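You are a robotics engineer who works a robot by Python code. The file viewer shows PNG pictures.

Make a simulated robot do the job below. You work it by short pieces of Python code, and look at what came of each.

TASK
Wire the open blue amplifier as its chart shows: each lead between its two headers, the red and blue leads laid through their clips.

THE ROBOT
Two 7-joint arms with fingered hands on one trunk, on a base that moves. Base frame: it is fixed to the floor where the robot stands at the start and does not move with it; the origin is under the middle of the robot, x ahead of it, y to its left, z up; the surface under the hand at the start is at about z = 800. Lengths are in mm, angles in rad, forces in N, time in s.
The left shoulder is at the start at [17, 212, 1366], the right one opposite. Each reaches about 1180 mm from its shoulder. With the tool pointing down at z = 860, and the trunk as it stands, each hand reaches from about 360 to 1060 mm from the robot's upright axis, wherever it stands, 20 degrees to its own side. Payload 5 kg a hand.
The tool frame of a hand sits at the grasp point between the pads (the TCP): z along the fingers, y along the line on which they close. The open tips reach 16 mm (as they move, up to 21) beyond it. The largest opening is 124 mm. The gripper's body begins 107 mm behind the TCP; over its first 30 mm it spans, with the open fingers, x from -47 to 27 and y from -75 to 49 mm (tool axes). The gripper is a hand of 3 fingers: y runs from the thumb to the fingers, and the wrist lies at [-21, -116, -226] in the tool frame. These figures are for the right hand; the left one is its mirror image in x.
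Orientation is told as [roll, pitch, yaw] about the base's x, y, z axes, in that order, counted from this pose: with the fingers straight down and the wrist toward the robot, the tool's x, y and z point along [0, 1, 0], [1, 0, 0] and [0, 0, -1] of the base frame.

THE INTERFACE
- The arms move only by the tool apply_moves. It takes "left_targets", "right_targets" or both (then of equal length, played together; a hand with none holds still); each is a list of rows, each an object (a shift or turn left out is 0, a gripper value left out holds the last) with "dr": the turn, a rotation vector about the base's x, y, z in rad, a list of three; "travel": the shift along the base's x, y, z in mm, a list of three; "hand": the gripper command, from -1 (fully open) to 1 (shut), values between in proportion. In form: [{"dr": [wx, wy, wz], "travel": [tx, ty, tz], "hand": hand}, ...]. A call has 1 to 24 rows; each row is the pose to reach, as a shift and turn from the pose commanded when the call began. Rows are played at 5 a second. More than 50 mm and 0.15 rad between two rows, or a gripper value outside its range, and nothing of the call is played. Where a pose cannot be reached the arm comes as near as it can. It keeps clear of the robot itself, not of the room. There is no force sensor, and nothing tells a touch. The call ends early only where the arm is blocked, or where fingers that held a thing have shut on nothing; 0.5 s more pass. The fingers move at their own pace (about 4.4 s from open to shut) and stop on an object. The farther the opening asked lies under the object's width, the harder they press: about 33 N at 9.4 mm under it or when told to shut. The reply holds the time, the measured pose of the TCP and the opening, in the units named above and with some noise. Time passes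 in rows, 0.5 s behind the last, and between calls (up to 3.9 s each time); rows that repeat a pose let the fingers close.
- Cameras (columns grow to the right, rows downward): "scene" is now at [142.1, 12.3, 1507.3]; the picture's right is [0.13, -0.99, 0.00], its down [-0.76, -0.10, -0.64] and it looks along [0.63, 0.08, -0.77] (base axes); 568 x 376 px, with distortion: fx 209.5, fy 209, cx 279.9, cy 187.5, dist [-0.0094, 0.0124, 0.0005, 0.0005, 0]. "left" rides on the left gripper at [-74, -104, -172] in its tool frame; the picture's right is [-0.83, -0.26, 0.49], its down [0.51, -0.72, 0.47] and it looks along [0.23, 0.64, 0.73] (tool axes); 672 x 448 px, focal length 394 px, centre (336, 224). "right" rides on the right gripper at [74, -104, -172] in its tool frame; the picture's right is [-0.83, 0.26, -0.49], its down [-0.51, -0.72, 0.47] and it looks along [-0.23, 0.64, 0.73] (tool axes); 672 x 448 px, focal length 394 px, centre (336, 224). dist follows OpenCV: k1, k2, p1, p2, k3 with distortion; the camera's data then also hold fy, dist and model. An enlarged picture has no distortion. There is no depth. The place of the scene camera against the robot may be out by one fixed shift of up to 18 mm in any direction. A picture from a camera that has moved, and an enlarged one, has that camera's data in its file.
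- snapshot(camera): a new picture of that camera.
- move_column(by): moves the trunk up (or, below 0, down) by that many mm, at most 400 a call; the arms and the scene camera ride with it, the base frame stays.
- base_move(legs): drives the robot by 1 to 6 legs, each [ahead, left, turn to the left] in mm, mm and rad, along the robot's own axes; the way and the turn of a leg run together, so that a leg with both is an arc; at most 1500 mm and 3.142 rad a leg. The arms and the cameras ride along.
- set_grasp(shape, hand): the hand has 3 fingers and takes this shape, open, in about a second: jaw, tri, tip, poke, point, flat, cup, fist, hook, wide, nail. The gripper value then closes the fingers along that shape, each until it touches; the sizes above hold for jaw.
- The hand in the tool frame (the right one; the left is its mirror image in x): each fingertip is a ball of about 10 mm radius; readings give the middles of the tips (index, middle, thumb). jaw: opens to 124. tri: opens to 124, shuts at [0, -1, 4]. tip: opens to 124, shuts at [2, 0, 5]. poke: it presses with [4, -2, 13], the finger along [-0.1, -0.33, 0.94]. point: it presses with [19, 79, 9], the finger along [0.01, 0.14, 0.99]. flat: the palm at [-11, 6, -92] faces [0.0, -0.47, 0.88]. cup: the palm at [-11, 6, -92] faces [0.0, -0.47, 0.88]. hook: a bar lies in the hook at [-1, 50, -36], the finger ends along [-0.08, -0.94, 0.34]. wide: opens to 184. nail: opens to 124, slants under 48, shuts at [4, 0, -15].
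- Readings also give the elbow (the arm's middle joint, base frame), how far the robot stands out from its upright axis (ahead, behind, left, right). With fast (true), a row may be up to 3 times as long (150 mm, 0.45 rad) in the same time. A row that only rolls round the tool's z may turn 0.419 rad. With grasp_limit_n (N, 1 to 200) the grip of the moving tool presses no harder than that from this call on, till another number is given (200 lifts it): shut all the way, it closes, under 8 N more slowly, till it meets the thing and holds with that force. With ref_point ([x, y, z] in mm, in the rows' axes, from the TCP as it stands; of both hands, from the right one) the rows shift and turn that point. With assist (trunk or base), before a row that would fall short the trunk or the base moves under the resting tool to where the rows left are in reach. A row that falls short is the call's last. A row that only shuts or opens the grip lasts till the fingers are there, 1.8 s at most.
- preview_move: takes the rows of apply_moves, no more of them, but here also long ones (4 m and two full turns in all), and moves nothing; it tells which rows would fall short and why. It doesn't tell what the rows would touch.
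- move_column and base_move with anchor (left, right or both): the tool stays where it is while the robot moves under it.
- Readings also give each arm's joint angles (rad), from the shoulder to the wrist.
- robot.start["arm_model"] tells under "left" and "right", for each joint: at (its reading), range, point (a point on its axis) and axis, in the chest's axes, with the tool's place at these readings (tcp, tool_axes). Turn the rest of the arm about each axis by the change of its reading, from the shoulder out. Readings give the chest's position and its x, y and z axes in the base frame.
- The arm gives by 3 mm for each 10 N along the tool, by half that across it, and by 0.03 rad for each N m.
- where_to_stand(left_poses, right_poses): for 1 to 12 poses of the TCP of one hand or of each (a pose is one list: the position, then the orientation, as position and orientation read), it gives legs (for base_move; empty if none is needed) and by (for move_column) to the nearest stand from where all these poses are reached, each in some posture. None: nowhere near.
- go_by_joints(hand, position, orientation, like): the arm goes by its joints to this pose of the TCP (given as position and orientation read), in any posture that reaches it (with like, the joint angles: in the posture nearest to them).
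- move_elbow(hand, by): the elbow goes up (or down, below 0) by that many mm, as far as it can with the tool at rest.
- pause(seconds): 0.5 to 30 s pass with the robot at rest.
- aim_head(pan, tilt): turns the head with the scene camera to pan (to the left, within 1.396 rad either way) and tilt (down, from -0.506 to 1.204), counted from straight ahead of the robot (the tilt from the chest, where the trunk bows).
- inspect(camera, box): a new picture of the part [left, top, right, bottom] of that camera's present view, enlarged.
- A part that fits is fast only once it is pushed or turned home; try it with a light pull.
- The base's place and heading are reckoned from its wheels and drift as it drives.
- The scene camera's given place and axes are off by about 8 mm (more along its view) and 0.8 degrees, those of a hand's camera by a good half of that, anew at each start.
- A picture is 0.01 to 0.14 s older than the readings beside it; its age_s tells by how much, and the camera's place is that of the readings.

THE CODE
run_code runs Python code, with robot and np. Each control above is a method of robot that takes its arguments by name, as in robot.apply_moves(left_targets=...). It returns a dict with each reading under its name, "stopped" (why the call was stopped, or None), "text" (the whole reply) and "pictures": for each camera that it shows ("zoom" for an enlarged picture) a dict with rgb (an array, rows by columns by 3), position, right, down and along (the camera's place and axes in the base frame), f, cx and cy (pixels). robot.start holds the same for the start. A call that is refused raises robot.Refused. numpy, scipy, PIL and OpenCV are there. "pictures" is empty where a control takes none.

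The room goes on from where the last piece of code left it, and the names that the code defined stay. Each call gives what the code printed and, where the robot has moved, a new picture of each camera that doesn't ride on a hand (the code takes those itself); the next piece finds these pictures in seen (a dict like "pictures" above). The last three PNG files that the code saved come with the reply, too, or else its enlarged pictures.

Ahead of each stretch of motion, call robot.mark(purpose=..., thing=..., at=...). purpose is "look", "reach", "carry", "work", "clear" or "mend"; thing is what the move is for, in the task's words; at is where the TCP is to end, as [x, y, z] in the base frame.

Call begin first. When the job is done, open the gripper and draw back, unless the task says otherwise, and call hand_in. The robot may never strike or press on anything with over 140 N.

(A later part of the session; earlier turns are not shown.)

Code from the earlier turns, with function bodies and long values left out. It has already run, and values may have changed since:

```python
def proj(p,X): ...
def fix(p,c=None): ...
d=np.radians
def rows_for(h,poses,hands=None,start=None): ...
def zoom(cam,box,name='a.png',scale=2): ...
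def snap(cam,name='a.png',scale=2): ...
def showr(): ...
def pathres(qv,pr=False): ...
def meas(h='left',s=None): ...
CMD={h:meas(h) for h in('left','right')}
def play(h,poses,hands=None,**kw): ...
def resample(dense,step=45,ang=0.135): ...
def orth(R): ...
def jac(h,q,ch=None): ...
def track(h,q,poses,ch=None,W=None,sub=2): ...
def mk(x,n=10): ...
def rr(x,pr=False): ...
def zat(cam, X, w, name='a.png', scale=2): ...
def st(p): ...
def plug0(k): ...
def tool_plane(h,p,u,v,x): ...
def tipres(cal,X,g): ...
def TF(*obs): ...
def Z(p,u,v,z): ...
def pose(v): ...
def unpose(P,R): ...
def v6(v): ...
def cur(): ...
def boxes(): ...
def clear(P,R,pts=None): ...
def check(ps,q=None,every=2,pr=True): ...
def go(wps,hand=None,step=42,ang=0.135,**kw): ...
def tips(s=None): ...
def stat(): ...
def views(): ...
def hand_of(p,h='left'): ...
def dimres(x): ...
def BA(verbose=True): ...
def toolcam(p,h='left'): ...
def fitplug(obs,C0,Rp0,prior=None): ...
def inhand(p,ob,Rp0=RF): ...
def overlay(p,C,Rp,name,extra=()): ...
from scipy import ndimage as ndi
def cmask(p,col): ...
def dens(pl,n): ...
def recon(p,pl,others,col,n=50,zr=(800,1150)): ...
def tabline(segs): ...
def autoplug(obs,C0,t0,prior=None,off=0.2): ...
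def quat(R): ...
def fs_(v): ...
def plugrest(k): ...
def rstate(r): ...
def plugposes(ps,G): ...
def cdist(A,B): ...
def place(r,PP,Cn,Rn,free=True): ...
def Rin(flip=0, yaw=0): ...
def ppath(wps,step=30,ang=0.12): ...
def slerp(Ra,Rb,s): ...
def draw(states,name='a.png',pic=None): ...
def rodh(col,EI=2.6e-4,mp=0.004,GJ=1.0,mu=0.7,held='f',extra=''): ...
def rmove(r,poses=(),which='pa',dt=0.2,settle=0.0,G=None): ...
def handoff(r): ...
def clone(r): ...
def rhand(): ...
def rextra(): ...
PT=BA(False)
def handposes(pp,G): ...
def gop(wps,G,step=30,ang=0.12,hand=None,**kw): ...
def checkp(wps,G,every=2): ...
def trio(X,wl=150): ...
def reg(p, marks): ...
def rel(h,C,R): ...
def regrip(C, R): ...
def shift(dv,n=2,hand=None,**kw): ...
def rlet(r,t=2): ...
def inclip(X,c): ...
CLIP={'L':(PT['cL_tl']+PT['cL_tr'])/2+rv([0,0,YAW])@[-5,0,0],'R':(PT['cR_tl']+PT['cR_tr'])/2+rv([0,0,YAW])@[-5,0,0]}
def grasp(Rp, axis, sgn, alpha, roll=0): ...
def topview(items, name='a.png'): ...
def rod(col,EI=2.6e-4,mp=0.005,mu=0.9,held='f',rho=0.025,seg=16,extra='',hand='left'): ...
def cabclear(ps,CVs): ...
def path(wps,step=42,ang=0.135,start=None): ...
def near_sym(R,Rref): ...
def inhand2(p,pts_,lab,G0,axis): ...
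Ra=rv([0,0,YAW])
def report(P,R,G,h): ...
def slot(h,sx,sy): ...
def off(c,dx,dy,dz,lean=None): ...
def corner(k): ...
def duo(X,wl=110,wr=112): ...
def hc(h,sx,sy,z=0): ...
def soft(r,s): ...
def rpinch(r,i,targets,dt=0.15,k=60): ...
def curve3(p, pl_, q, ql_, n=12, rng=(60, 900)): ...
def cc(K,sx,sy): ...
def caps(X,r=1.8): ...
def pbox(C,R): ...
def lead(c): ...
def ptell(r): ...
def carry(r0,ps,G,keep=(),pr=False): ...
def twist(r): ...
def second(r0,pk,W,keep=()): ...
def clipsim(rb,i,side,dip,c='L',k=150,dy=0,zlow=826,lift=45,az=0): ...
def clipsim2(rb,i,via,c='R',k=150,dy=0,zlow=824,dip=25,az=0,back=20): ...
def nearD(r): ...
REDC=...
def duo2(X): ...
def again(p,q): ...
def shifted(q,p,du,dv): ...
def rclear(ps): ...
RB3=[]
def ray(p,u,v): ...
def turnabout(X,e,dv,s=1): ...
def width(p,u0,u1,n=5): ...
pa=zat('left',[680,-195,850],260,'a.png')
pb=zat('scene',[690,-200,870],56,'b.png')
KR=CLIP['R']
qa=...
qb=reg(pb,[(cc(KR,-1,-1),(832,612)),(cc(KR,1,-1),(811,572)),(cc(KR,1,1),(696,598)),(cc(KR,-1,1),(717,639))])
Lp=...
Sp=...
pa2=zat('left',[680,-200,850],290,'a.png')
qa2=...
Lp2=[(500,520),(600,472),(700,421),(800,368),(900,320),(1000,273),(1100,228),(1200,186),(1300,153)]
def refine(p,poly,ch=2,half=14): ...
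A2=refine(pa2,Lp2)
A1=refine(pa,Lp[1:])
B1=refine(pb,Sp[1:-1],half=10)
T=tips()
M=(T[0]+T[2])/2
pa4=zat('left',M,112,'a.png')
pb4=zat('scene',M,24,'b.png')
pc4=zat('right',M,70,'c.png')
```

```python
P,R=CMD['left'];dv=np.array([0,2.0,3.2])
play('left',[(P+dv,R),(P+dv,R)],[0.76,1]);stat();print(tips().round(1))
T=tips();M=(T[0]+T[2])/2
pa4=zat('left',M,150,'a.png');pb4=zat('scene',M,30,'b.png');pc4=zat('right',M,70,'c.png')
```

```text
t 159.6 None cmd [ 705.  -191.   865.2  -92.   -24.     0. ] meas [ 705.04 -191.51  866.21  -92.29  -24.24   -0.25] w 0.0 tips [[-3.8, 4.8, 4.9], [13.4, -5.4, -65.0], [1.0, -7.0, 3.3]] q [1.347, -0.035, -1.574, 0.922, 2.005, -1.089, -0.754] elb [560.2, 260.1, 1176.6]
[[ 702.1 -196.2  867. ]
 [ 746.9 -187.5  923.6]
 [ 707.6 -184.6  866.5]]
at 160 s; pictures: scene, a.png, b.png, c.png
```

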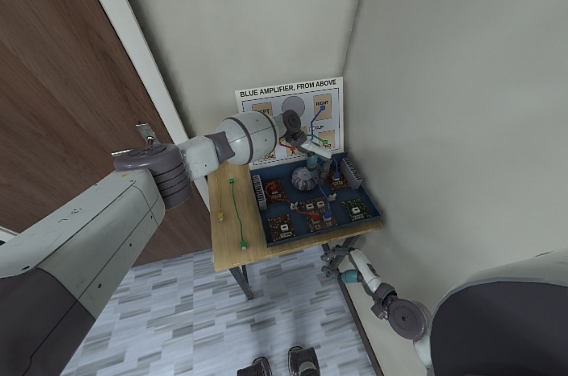

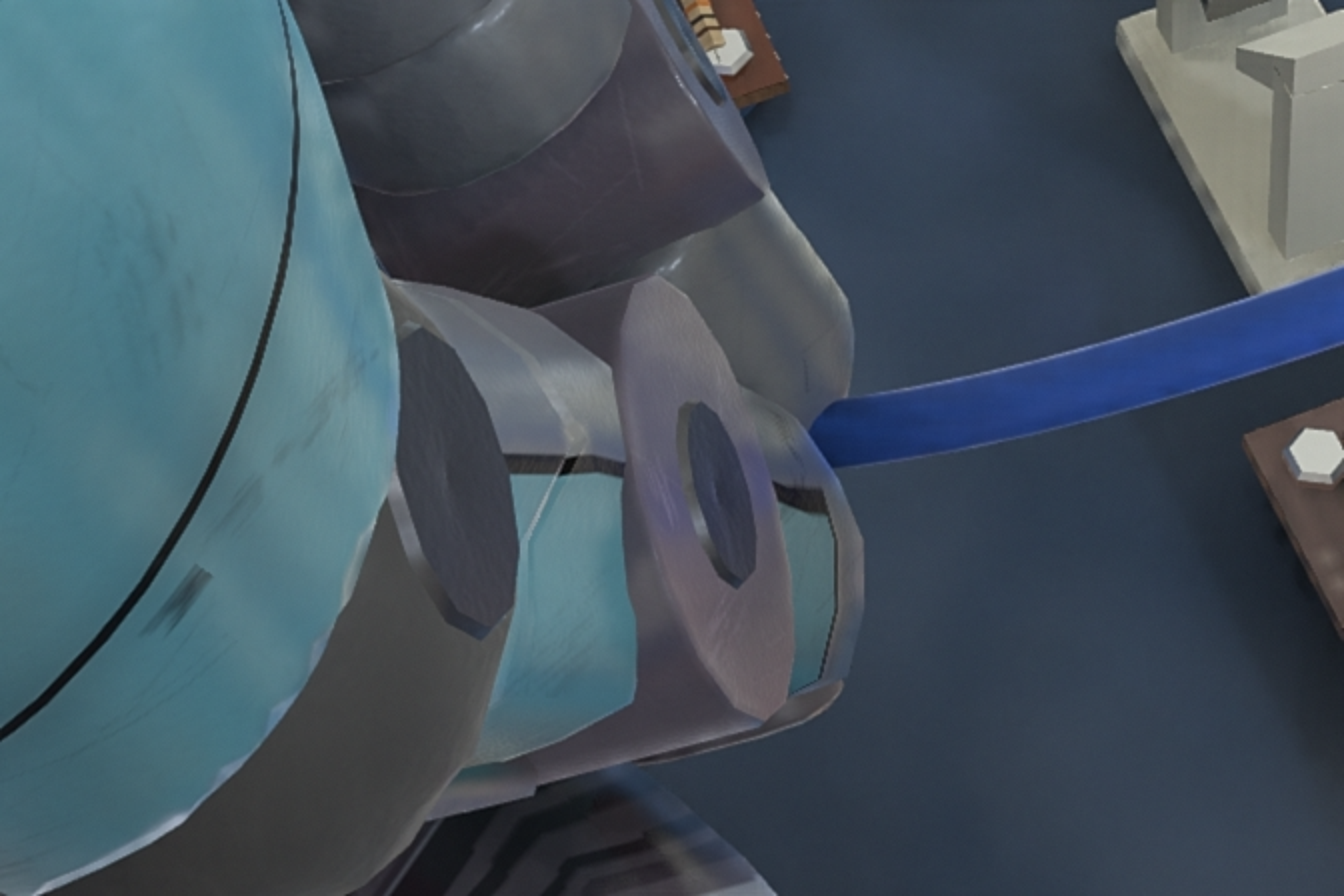

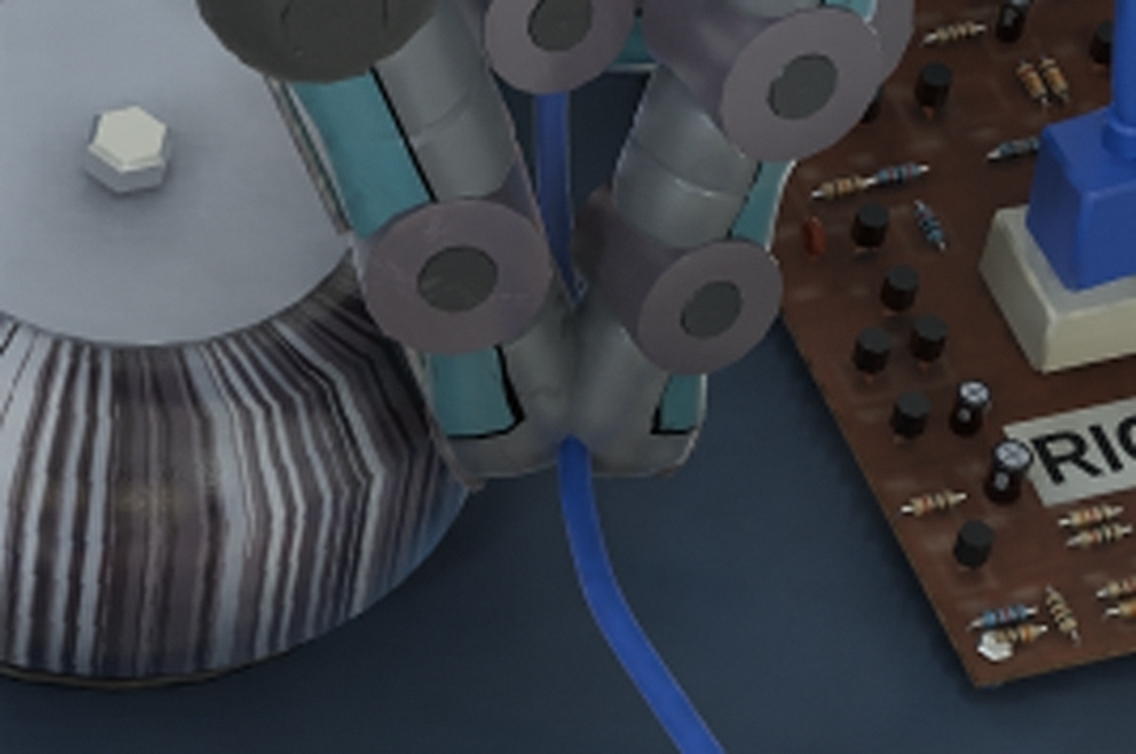

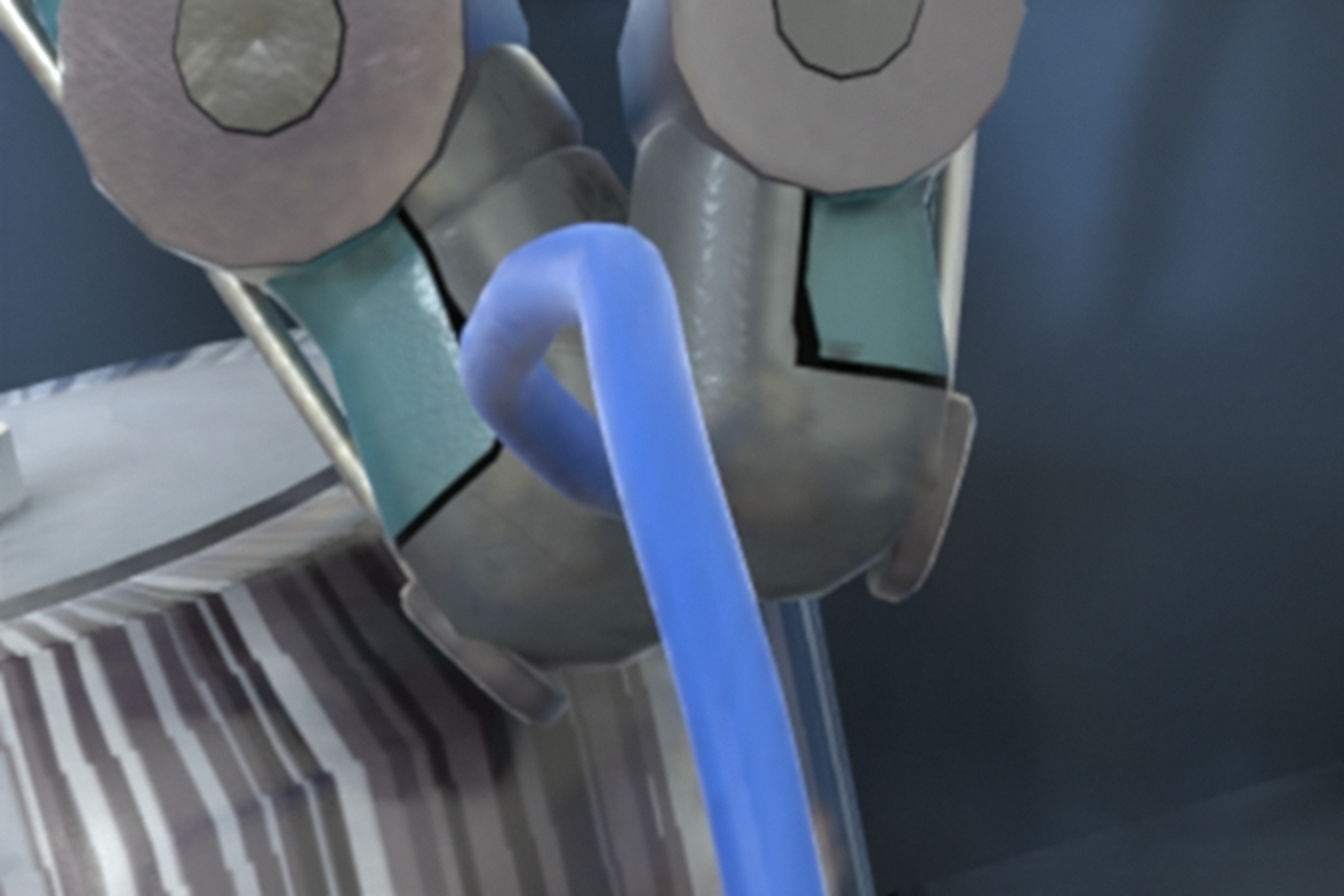

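```python
TC=KR+Ra@[22,0,0];print(TC)
W=[[690,-214,872,-91,-8],[TC[0],TC[1],860,-90,8]]
ps=path(W,step=20);print(len(ps));check(ps,every=1);print(cabclear(ps,[REDC]))
robot.mark(purpose='carry',thing='blue lead to the right clip',at=[671,-230,860])
go(W,hand=1,step=20);print(tips().round(1))
pa5=zat('left',KR+[8,0,8],200,'a.png');pb5=zat('scene',KR+[8,0,8],40,'b.png');pc5=zat('right',KR+[8,0,14],112,'c.png')
```

```text
[ 671.08 -229.64  841.09]
5
0 [ 699 -201  870  -92  -18    0] [ 1.38  0.   -1.62  1.06  1.92 -0.97 -0.67] [ 567  278 1190] err 0.0 [(2, 'trafo', 5), (49, 'floor', 5)]
1 [ 693 -210  872  -91  -11    0] [ 1.41  0.03 -1.67  1.17  1.81 -0.85 -0.58] [ 573  290 1202] err 0.0 [(9, 'trafo', 5), (51, 'floor', 5)]
2 [ 687 -218  871  -91   -5    0] [ 1.45  0.04 -1.74  1.28  1.68 -0.74 -0.46] [ 578  297 1217] err 0.0 [(16, 'trafo', 5), (50, 'floor', 5)]
3 [ 679 -224  867  -90    2    0] [ 1.49  0.04 -1.81  1.36  1.51 -0.64 -0.3 ] [ 583  298 1233] err 0.0 [(24, 'trafo', 5), (46, 'floor', 0)]
4 [ 671 -230  860  -90    8    0] [ 1.52  0.03 -1.88  1.44  1.27 -0.58 -0.08] [ 586  295 1245] err 0.0 [(34, 'trafo', 5), (39, 'floor', 0)]
[(123, 5), (127, 6), (124, 6), (117, 6), (107, 7)]
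t 161.3 None cmd [ 671.08 -229.64  860.    -90.      8.      0.  ] meas [ 671.44 -228.2   861.5   -89.95    8.02    0.  ] w 0.0 tips [[-3.8, 4.8, 4.9], [13.1, -2.7, -70.9], [1.0, -7.0, 3.3]] q [1.527, 0.033, -1.892, 1.442, 1.281, -0.569, -0.077] elb [588.4, 293.0, 1249.1]
[[ 668.7 -233.   860.7]
 [ 674.9 -225.5  938.1]
 [ 673.2 -221.2  863. ]]
at 161 s; pictures: scene, a.png, b.png, c.png
```

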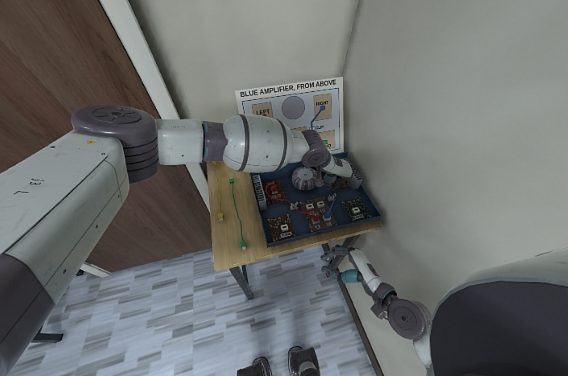

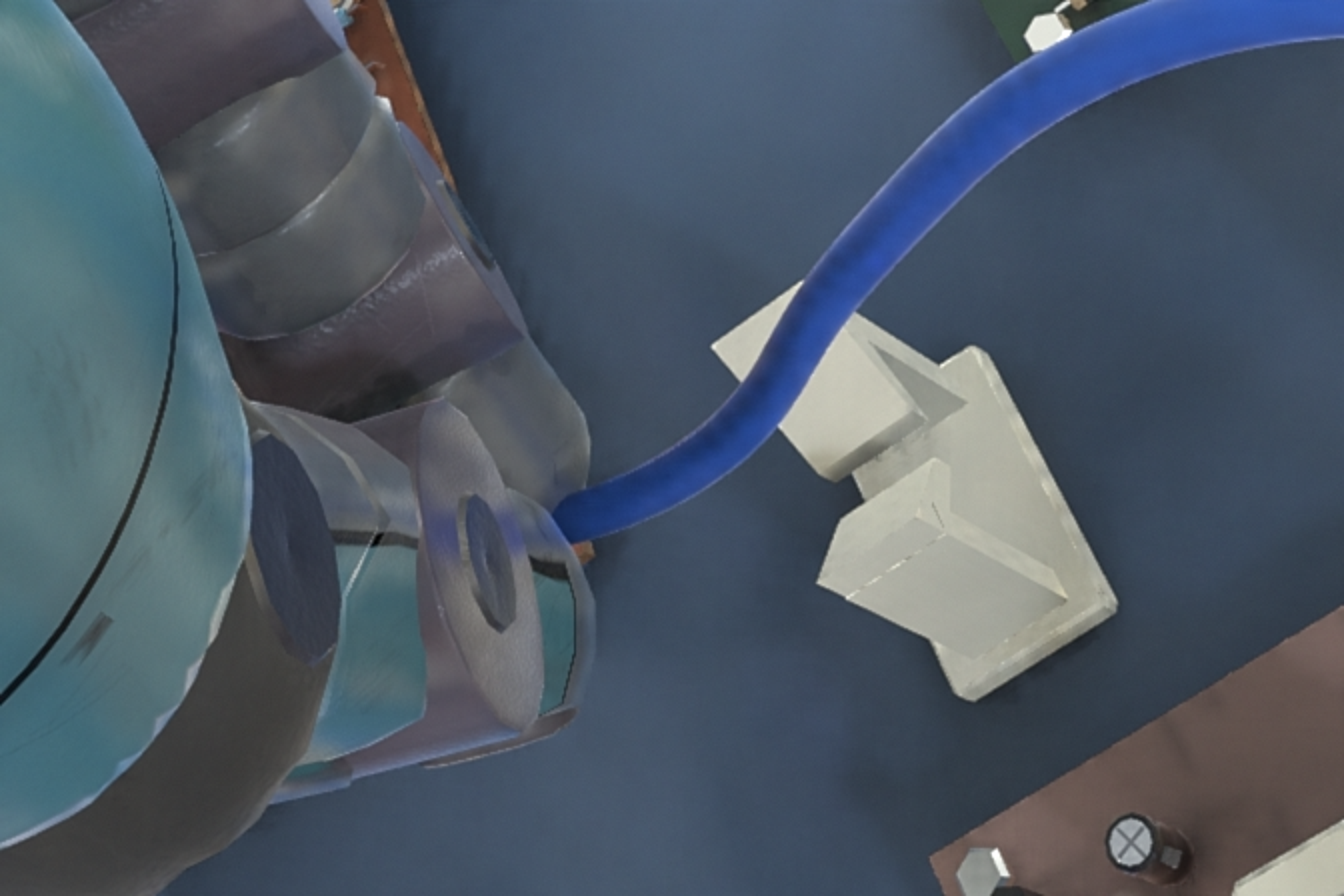

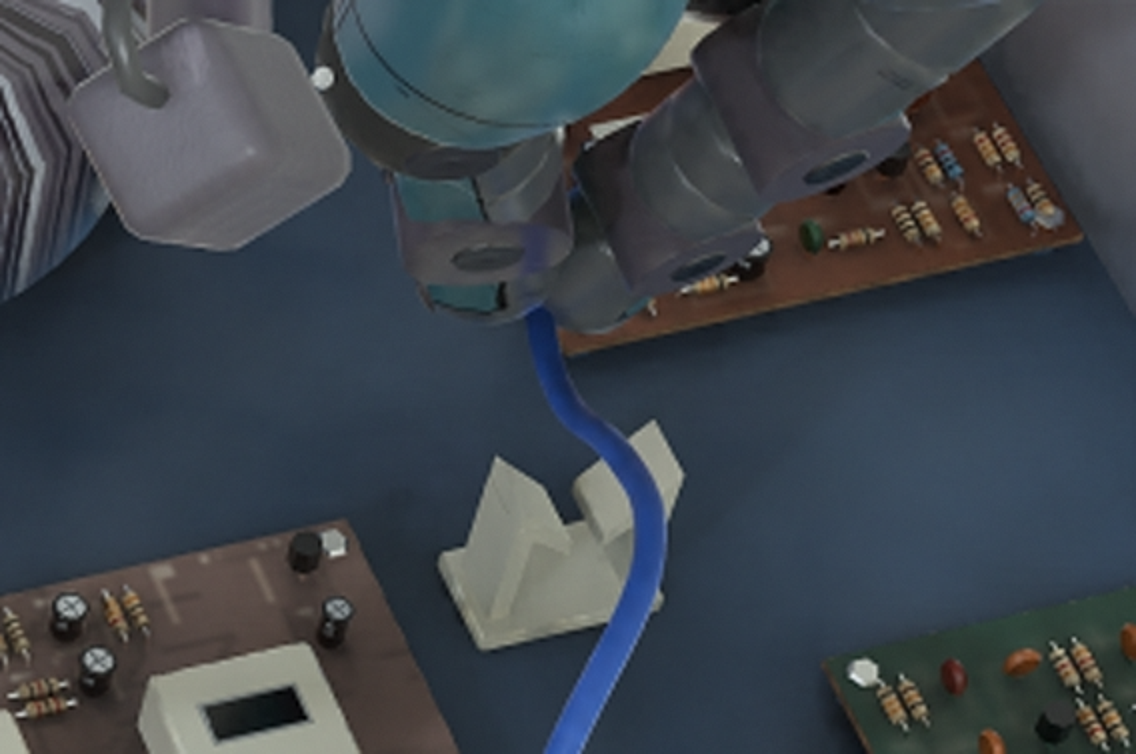

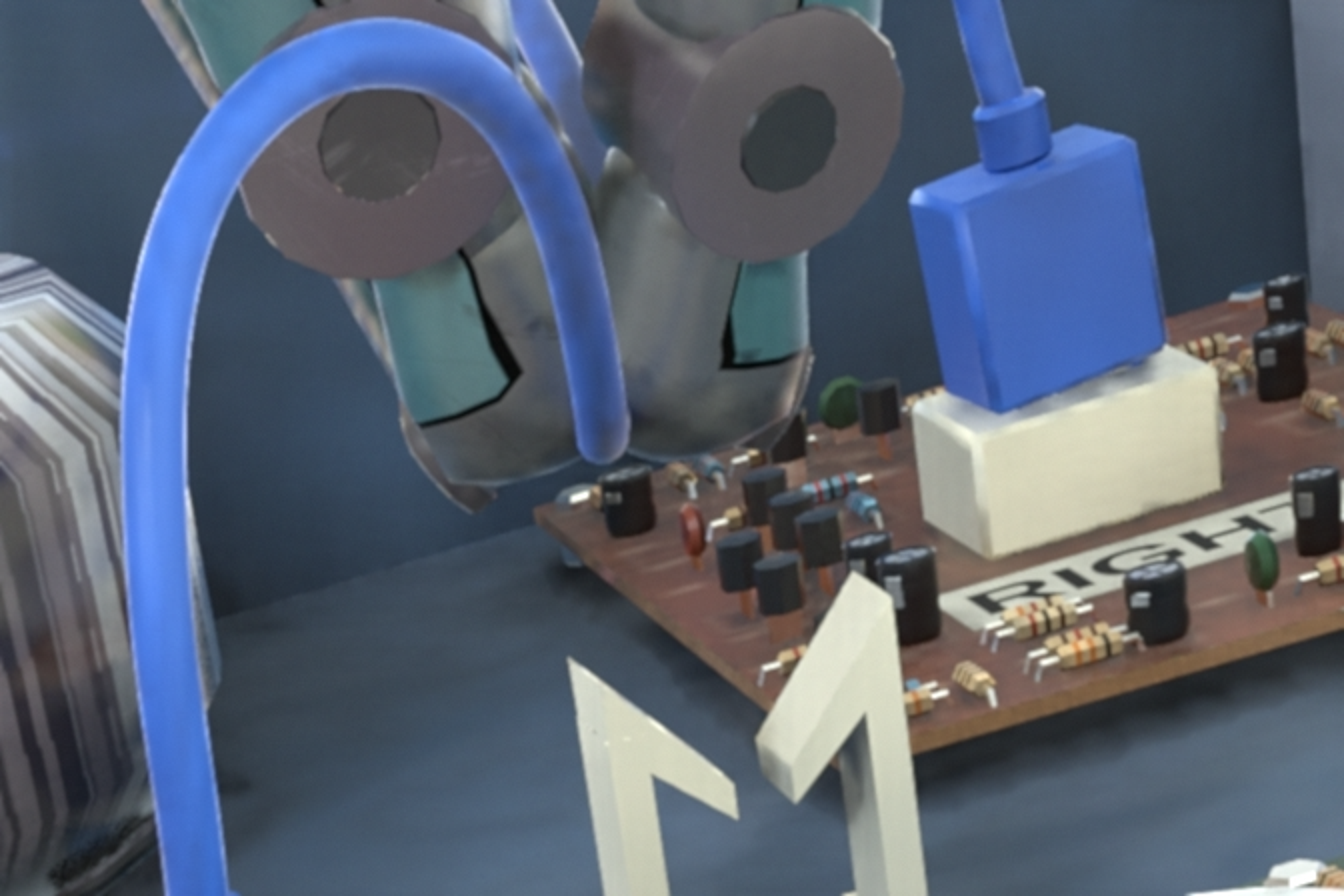

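```python
qa5=reg(pa5,[(cc(KR,1,-1),(712,346)),(cc(KR,1,1),(817,584)),(cc(KR,-1,1),(917,513))])
qc5=reg(pc5,[(cc(KR,-1,-1),(893,597)),(cc(KR,1,-1),(853,571)),(cc(KR,1,1),(568,657)),(cc(KR,-1,1),(598,684))])
qb5=reg(pb5,[(cc(KR,-1,-1),(685,475)),(cc(KR,1,-1),(655,419)),(cc(KR,1,1),(496,456)),(cc(KR,-1,1),(524,512))])
La=[(570,518),(640,493),(700,460),(750,415),(790,355),(840,275),(910,200),(990,125),(1080,68),(1200,22)]
Rc=[(605,405),(604,436),(599,400),(585,320),(565,235),(530,150),(470,80),(390,53),(290,85),(205,170),(160,300)]
Sb=[(540,315),(546,355),(562,400),(595,432),(630,468),(650,520),(642,580),(612,655),(566,745)]
for Y in(curve3(qa5,La,qc5,Rc,14),curve3(qb5,Sb,qc5,Rc,12)): print(np.c_[(Y[:,:3]-KR)@Ra,Y[:,3]].round(1))
print(((tips()-KR)@Ra).round(1));print([(k,((PT[k]-CLIP['L' if k[3]=='L' else 'R'])@Ra).round(1)) for k in PT if k[:3]=='lip'])
```

```text
left reg [-0.44 -0.33  0.38  0.41 -0.2   0.31] res [ 0.69 -0.12 -0.37 -1.36 -0.38  1.37]
right reg [-0.37  0.17  0.39 -0.43 -0.64  0.04] res [-1.18  0.17  0.42  0.43  0.26 -0.34  0.42 -0.22]
scene reg [ 0.12 -0.14  0.03  0.38  0.29 -0.02] res [-0.46  0.25 -0.19  0.37  0.24 -0.41  0.47 -0.27]
[[ 16.1   3.7  15.3   0.5]
 [ 10.6   5.1  15.1   0.2]
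 [-10.1  28.   50.9   0.2]
 [ -1.4   7.8  18.8   0.8]
 [ -7.6   9.2  23.7   0.5]
 [-13.7  10.7  29.5   0.3]
 [-25.3  24.3  53.2   0.5]
 [-24.8  13.9  39.    0.5]
 [-29.9  15.6  42.9   0.5]
 [-35.9  20.7  51.5   0.1]
 [-39.5  20.1  50.6   3.1]
 [-43.4  20.9  51.3   2.4]
 [-47.3  23.4  53.6   0.1]
 [-51.   26.   55.7   0.3]]
[[ 15.9   4.1  16.    0.3]
 [-14.4  23.6  51.8   0.4]
 [-21.9  25.   53.    0.5]
 [-27.5  23.1  53.    0.5]
 [-23.4  13.3  37.1   0.3]
 [-36.9  18.9  48.7   0.3]
 [-36.6  15.9  37.5   0.3]
 [-54.5  29.5  57.8   0.5]
 [-60.6  34.6  59.1   1.3]
 [-65.6  39.4  59.2   0.3]
 [-69.8  43.6  58.2   0.6]
 [-73.   47.3  55.7   1.2]]
[[19.5 -3.3 19.6]
 [25.9  4.  97. ]
 [24.4  8.4 21.9]]
[('lipLf', array([  4.7,   2.4, -10.8])), ('lipLn', array([ -5.2,   2.6, -11.6])), ('lipRf', array([  4.8, 154.2, -11.1])), ('lipRn', array([ -5.3, 153.9, -11.8]))]
at 161 s; pictures: none, as the robot has not moved
```

```python
def U_(az,dip): return np.array([np.cos(d(az))*np.cos(d(dip)),np.sin(d(az))*np.cos(d(dip)),np.sin(d(dip))])
def cross_(r,xs=(16,10,5,0,-5,-14,-25)):
    X=rstate(r)[0];L=(dens(X[:13],400)-KR)@Ra
    return [L[np.abs(L[:,0]-x).argmin()].round(1).tolist() for x in xs]
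for i in(10,11):
  for az,dip in((-20,25),(-25,32)):
    r=clone(RB3[2]);X=rstate(r)[0];u0=X[i+1]-X[i-1];u0/=np.linalg.norm(u0);P1=KR+Ra@[22,2.5,18]
    rpinch(r,i,[(X[i]+(P1-X[i])*s+[0,0,15*np.sin(np.pi*s)],(u0*(1-s)+U_(az,dip)*s)/np.linalg.norm(u0*(1-s)+U_(az,dip)*s)) for s in np.linspace(.1,1,10)]+[(P1,U_(az,dip))]*3,k=150)
    print(i,az,dip,cross_(r))
    for da in(8,16):
        r2=clone(r);rpinch(r2,i,[(KR+Ra@[20.5,-1.5,z],U_(az+da,dip+2)) for z in(14,8,2,2)],k=150);print('   ',da,cross_(r2,(5,0,-5)),end='')
        rpinch(r2,i,[(KR+Ra@[20.5,-1.5,z],U_(az+da,dip+2)) for z in(-4,-10,-16,-21.5,-21.5,-21.5)],k=150);print('   ',cross_(r2,(5,0,-5)))
```

```text
10 -20 25 [[16.1, 2.6, 16.8], [9.9, 3.0, 16.5], [4.8, 3.1, 16.6], [0.1, 3.1, 17.4], [-4.9, 2.9, 18.9], [-14.2, 3.1, 22.2], [-25.2, 3.6, 27.7]]
    8 [[5.0, -2.0, 0.5], [-0.1, -2.1, 1.1], [-5.1, -2.1, 2.7]]    [[4.9, -0.9, -21.7], [-0.0, -0.6, -20.5], [-4.8, -0.2, -18.2]]
    16 [[5.1, -3.2, 0.4], [-0.0, -3.5, 1.0], [-5.1, -3.8, 2.6]]    [[4.9, -2.1, -21.7], [-0.0, -1.9, -20.5], [-4.9, -1.7, -18.3]]
10 -25 32 [[15.9, 2.8, 15.6], [9.8, 3.2, 14.6], [5.1, 3.4, 14.5], [-0.1, 3.3, 15.0], [-4.8, 3.1, 15.8], [-13.8, 3.1, 18.1], [-25.1, 3.3, 23.2]]
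    8 [[4.8, -1.6, -1.2], [0.1, -1.6, -0.8], [-5.0, -1.7, 0.4]]    [[5.0, -0.5, -23.1], [0.0, -0.1, -22.2], [-4.9, 0.4, -20.1]]
    16 [[4.8, -2.7, -1.2], [0.2, -3.0, -0.7], [-5.0, -3.1, 0.4]]    [[5.0, -1.6, -23.0], [-0.0, -1.4, -22.1], [-5.0, -1.0, -20.1]]
11 -20 25 [[16.1, 2.4, 15.7], [10.0, 2.1, 14.7], [4.9, 1.7, 14.7], [-0.1, 0.5, 15.3], [-5.1, -0.9, 16.5], [-13.9, -2.9, 19.1], [-24.9, -4.3, 24.4]]
    8 [[5.2, -3.1, -1.3], [0.2, -4.2, -0.8], [-4.8, -5.5, 0.4]]    [[5.0, -2.3, -23.5], [-0.0, -3.0, -22.6], [-4.9, -3.8, -20.5]]
    16 [[4.9, -4.4, -1.2], [-0.1, -5.7, -0.6], [-5.0, -7.1, 0.7]]    [[5.0, -3.4, -23.4], [0.1, -4.3, -22.4], [-5.1, -5.3, -20.0]]
11 -25 32 [[16.0, 2.7, 14.4], [10.1, 2.5, 12.6], [5.1, 2.1, 12.4], [0.0, 0.9, 12.5], [-5.1, -0.6, 12.8], [-14.1, -2.7, 14.3], [-24.9, -4.4, 18.7]]
    8 [[5.2, -2.6, -3.2], [0.1, -3.6, -2.9], [-4.9, -4.9, -2.3]]    [[5.2, -1.8, -25.1], [0.2, -2.4, -24.4], [-4.8, -3.2, -22.8]]
    16 [[4.8, -3.8, -2.9], [0.2, -5.0, -2.6], [-4.8, -6.4, -1.9]]    [[4.8, -2.9, -24.9], [0.2, -3.7, -24.1], [-5.2, -4.7, -22.3]]
at 161 s; pictures: none, as the robot has not moved
```

```python
W=[[671.5,-232,846,-65,9]]
ps=path(W,step=8);check(ps,every=2)
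robot.mark(purpose='work',thing='blue lead into the right clip',at=[671,-231,822])
go(W,hand=1,step=8);print(((tips()-KR)@Ra).round(1))
pa5=zat('left',KR+[5,0,0],170,'a.png');pb5=zat('scene',KR+[8,0,8],40,'b.png');pc5=zat('right',KR+[8,0,2],112,'c.png')
```

```text
1 [ 671 -231  853  -78    8    0] [ 1.48  0.03 -1.87  1.48  0.95 -0.66  0.35] [ 582  295 1230] err 0.0 [(32, 'floor', 0), (38, 'trafo', 5)]
3 [ 672 -232  846  -65    9    0] [ 1.42  0.03 -1.82  1.51  0.72 -0.82  0.64] [ 572  290 1202] err 0.0 [(25, 'floor', 0), (37, 'table', 0)]
t 163.1 None cmd [ 671.5 -232.   846.   -65.     9.     0. ] meas [ 672.15 -232.24  847.7   -65.22    8.94   -0.23] w 0.0 tips [[-3.8, 4.8, 4.9], [13.1, -2.7, -70.9], [1.0, -7.0, 3.3]] q [1.421, 0.03, -1.82, 1.511, 0.726, -0.81, 0.641] elb [574.3, 288.8, 1203.4]
[[22.4 -8.1  5.8]
 [23.8  1.  83.3]
 [21.9  4.5  8.1]]
at 163 s; pictures: scene, a.png, b.png, c.png
```

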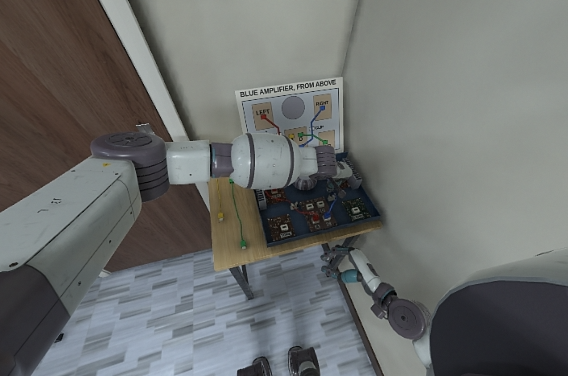

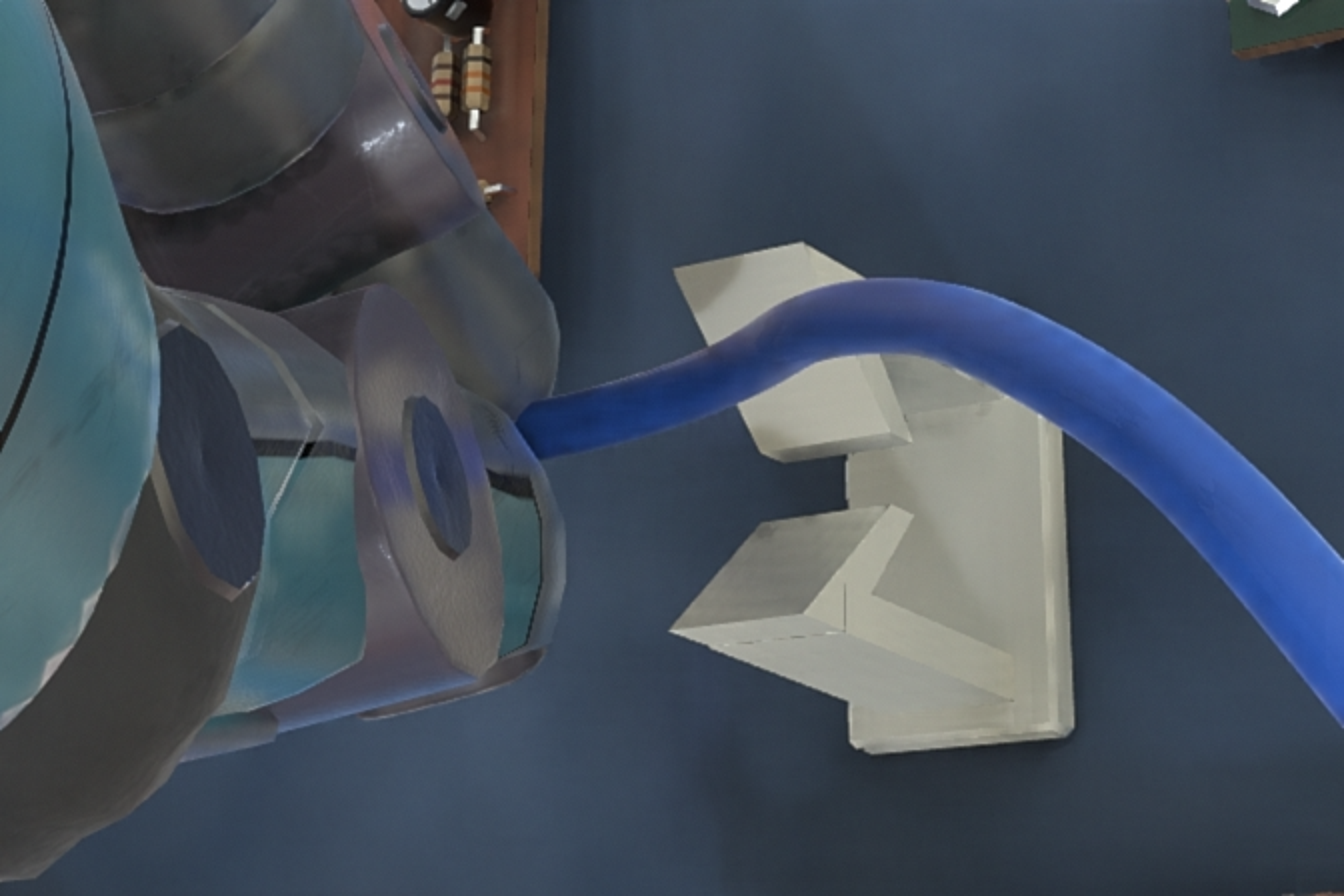

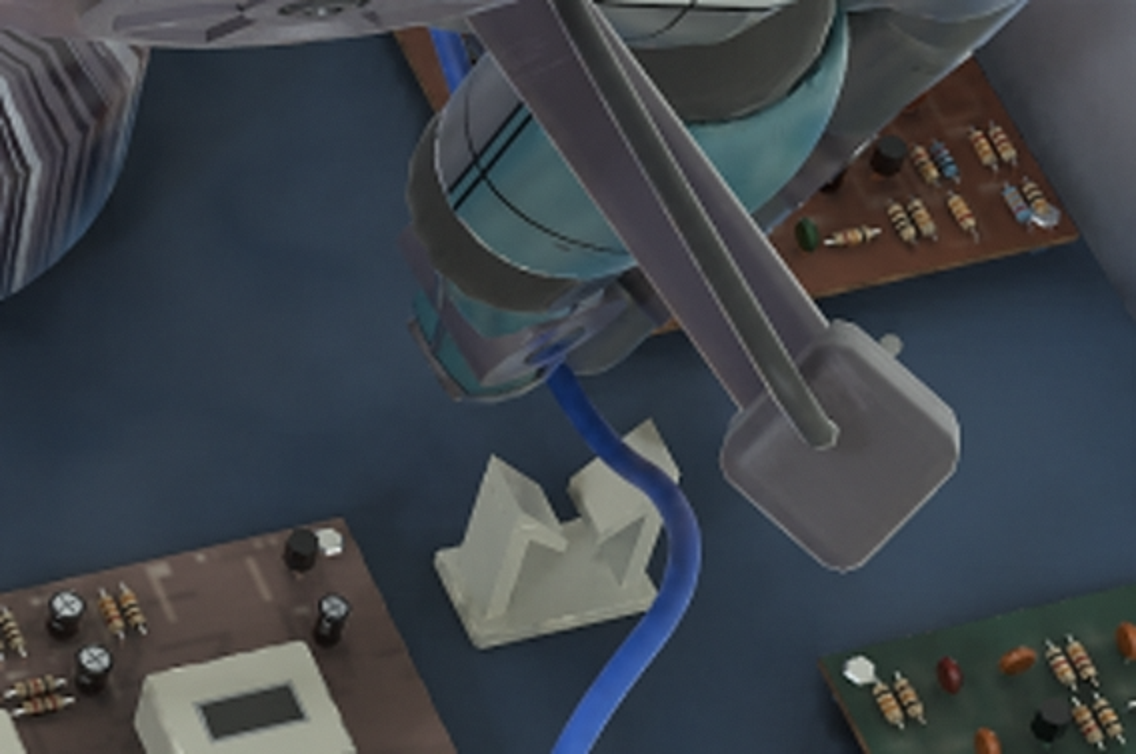

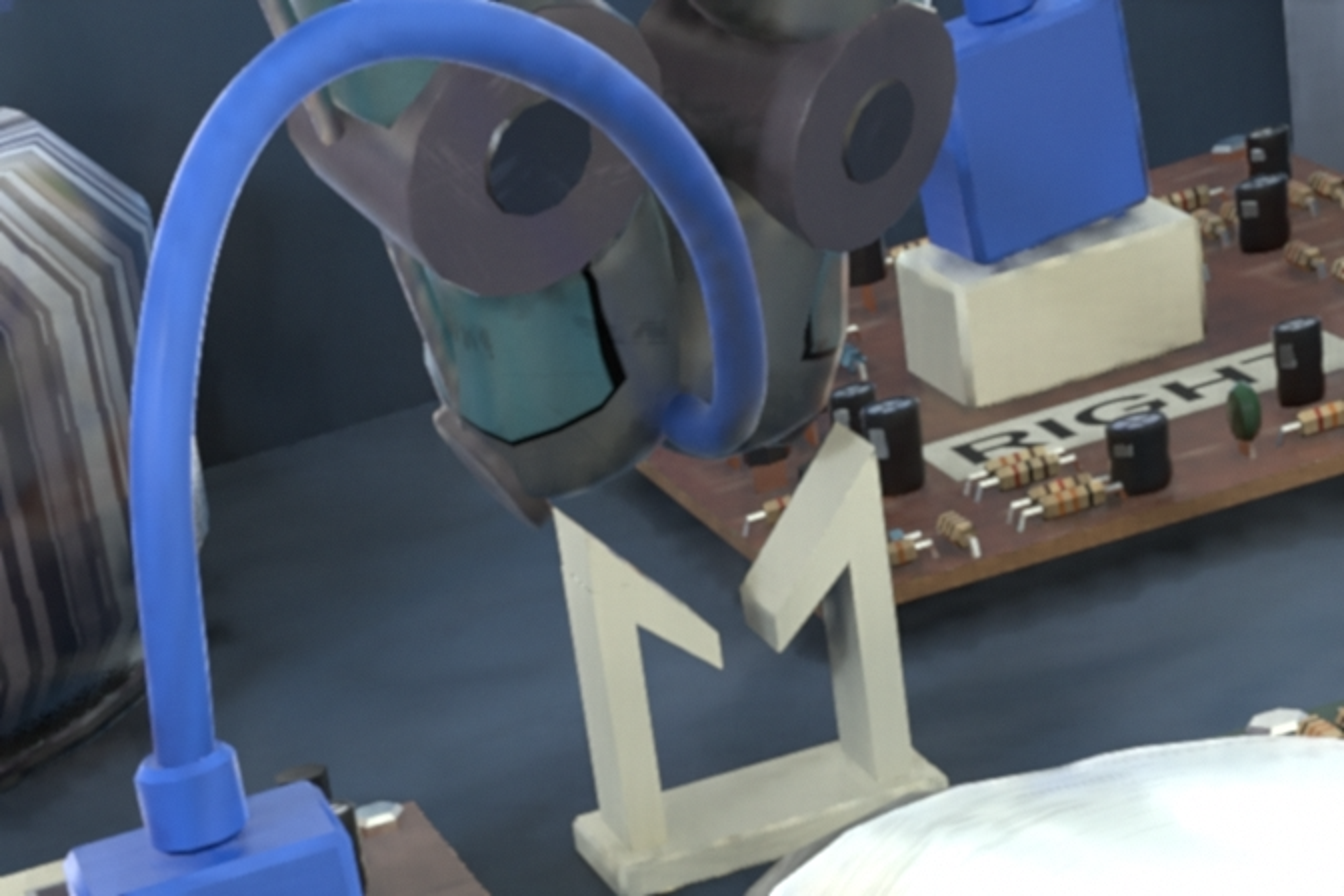

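```python
qa5=reg(pa5,[(cc(KR,1,-1),(673,268)),(cc(KR,1,1),(668,631)),(cc(KR,-1,1),(804,614)),(cc(KR,-1,-1),(804,241))])
qc5=reg(pc5,[(cc(KR,-1,-1),(876,446)),(cc(KR,1,-1),(837,421)),(cc(KR,1,1),(552,507)),(cc(KR,-1,1),(582,534))])
qb5=reg(pb5,[(cc(KR,-1,-1),(681,474)),(cc(KR,1,-1),(651,418)),(cc(KR,1,1),(492,455)),(cc(KR,-1,1),(520,511))])
La=[(535,430),(620,414),(700,388),(760,356),(820,326),(890,316),(960,328),(1040,368),(1120,424),(1200,492)]
Rc=[(685,418),(705,432),(728,420),(741,380),(736,300),(716,230),(680,165),(620,100),(540,52)]
Sb=[(558,375),(580,412),(610,450),(650,480),(677,515),(684,560),(668,615),(630,668)]
for Y in(curve3(qa5,La,qc5,Rc,14),curve3(qb5,Sb,qc5,Rc,12),curve3(qa5,La,qb5,Sb,14)): print(np.c_[(Y[:,:3]-KR)@Ra,Y[:,3]].round(1))
```

```text
left reg [-1.52  0.08  1.57  0.01 -1.02  0.47] res [ 0.79  0.51 -0.06 -1.38 -0.42 -0.67 -0.58  1.64]
right reg [-0.36  0.07  0.48 -0.34 -0.75  0.1 ] res [-1.23  0.6   0.01  0.42  0.55 -0.53  0.59 -0.48]
scene reg [ 0.15 -0.17  0.02  0.46  0.36 -0.04] res [-0.5   0.23 -0.2   0.39  0.28 -0.4   0.48 -0.29]
[[ 15.3  -2.    1.    1.3]
 [ 10.8  -2.1   0.9   0.2]
 [  5.6  -2.    2.1   0.1]
 [-21.7  10.4  37.3   0.3]
 [-23.7   8.8  35.7   0.4]
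 [-24.8   6.6  32.6   0.2]
 [-26.6   5.5  30.3   0.3]
 [-29.9   5.9  30.1   0. ]
 [-35.1   8.4  33.8   0.1]
 [-28.3   3.4  15.4   0.4]
 [-43.8  14.4  40.8   0.2]
 [-47.2  17.1  43.3   0.4]
 [-36.    9.9  14.8   0.7]
 [-52.   21.5  45.4  25.7]]
[[ 14.8  -1.9   1.1   1.9]
 [  9.7  -2.2   1.1   0.2]
 [  3.8  -2.    2.6   0.2]
 [ -2.5  -1.9   5.3   0.5]
 [-10.   -1.2  11.3   0.5]
 [-29.4   9.6  36.2   0.1]
 [-26.    2.9  22.8   0.1]
 [-30.    3.5  21.    0.2]
 [-32.4   4.4  17.2   0.3]
 [-34.5   6.2  13.6   0.1]
 [-39.1  11.   15.6   6.6]
 [-41.9  15.3  15.2  62.1]]
[[ 14.3  -1.5   2.4   2.4]
 [ 10.5  -2.    1.4   0.2]
 [  5.4  -1.9   2.4   0.2]
 [  0.4  -2.1   3.7   0.2]
 [ -5.9  -1.8   7.7   0.1]
 [-13.8  -0.3  14.6   0.2]
 [-21.5   2.1  21.6   0.1]
 [-27.    3.9  25.    0.1]
 [-32.1   6.3  28.3   0. ]
 [-38.5  10.6  35.2   0.1]
 [-44.2  14.7  41.5   0.2]
 [-48.9  18.3  46.8   0.1]
 [-52.4  21.2  50.2   0.1]
 [-55.9  24.1  54.1   0.1]]
at 163 s; pictures: none, as the robot has not moved
```

```python
def tri(*obs):
    A=np.zeros((3,3));b=np.zeros(3);rs=[ray(p,u[0]/2,u[1]/2) for p,u in obs]
    for o,dd in rs: M_=np.eye(3)-np.outer(dd,dd);A+=M_;b+=M_@o
    X=np.linalg.solve(A,b);return X,[round(float(np.linalg.norm(np.cross(X-o,dd))),2) for o,dd in rs]
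X,e=tri((qa5,(437,475)),(qc5,(538,158)),(qb5,(556,346)));print((X-KR)@Ra,e)
P,R=meas('left');n=R[:,0]
for u in[(408,200),(425,260),(500,296),(580,275)]:
    o,dd=ray(qc5,u[0]/2,u[1]/2);print(((o+dd*((X-o)@n)/(dd@n)-KR)@Ra).round(1))
print((PT['b_rNL']-KR)@Ra)
```

```text
[ 2.69  9.3  27.41] [0.03, 0.09, 0.09]
[-2.4 21.  28.3]
[-1.2 20.2 23.3]
[ 2.2 14.1 18.1]
[ 5.5  6.9 17.1]
[ 34.59 -16.81 -24.  ]
at 163 s; pictures: none, as the robot has not moved
```

```python
its=[]
for i,az,dip in((10,0,10),(11,-25,0)):
    r=clone(RB3[2]);X=rstate(r)[0];u0=X[i+1]-X[i-1];u0/=np.linalg.norm(u0);P1=KR+Ra@[22,2.5,18]
    rpinch(r,i,[(X[i]+(P1-X[i])*s+[0,0,15*np.sin(np.pi*s)],(u0*(1-s)+U_(az,dip)*s)/np.linalg.norm(u0*(1-s)+U_(az,dip)*s)) for s in np.linspace(.1,1,10)],k=150)
    rpinch(r,i,[(KR+Ra@[22,-1.8,z],U_(az,dip)) for z in(14,8,1,1,1)],k=150)
    print(i,az,dip,cross_(r))
    rpinch(r,i,[(KR+Ra@[24.5,-0.5,z],U_(az,dip)) for z in(-4,-10,-16,-20,-24,-24,-24)],k=150);print('  down',cross_(r,(5,0,-5)))
    for dy in(-4,0,4):
        r2=clone(r);rpinch(r2,i,[(KR+Ra@[24.5,dy,-24],U_(az,dip))]*3,k=150);print('   ',dy,cross_(r2,(5,0,-5)),end='');rlet(r2,2);print('  free',cross_(r2,(5,0,-5)));its.append((rstate(r2),None))
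topview(its)
```

```text
10 0 10 [[15.8, -2.8, 0.9], [9.8, -3.3, 2.3], [4.9, -3.4, 3.6], [0.0, -3.5, 5.5], [-5.2, -3.5, 8.0], [-14.2, -2.9, 13.1], [-25.1, -0.6, 20.1]]
  down [[4.9, -0.6, -19.0], [-0.1, -0.2, -16.2], [-5.2, 0.5, -12.8]]
    -4 [[5.0, -3.0, -18.6], [0.2, -2.1, -15.7], [-4.8, -0.9, -12.3]]  free [[5.0, 36.6, 42.0], [0.2, 36.9, 43.8], [-4.8, 37.1, 45.3]]
    0 [[4.9, -0.2, -19.0], [-0.1, 0.3, -16.2], [-5.2, 0.9, -12.8]]  free [[5.0, 36.6, 42.1], [0.1, 36.9, 43.9], [-4.8, 37.1, 45.4]]
    4 [[5.0, 1.2, -17.4], [-0.0, 0.8, -13.8], [-4.9, 0.8, -10.0]]  free [[4.9, 36.6, 42.3], [0.1, 36.8, 44.0], [-4.9, 37.1, 45.5]]
11 -25 0 [[15.9, -0.8, 1.9], [9.9, 0.4, 4.5], [5.1, 1.0, 7.2], [0.0, 1.4, 11.5], [-4.9, 1.8, 16.0], [-13.9, 2.5, 24.9], [-25.0, 4.4, 36.4]]
  down [[5.0, 2.4, -8.5], [0.0, 3.0, -1.6], [-4.9, 3.7, 5.3]]
    -4 [[5.1, 0.2, -15.0], [0.1, 1.0, -9.9], [-5.1, 1.8, -4.4]]  free [[5.0, 36.6, 42.2], [0.1, 36.8, 43.9], [-4.8, 37.1, 45.5]]
    0 [[5.0, 1.3, -10.0], [0.1, 1.4, -3.6], [-5.1, 1.8, 3.1]]  free [[4.9, 36.6, 42.3], [0.1, 36.8, 44.0], [-4.9, 37.1, 45.5]]
    4 [[4.9, 1.9, -8.8], [0.1, 1.2, -2.4], [-5.1, 1.0, 4.4]]  free [[4.9, 36.6, 42.3], [0.1, 36.8, 44.0], [-4.9, 37.1, 45.6]]
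at 163 s; pictures: a.png
```

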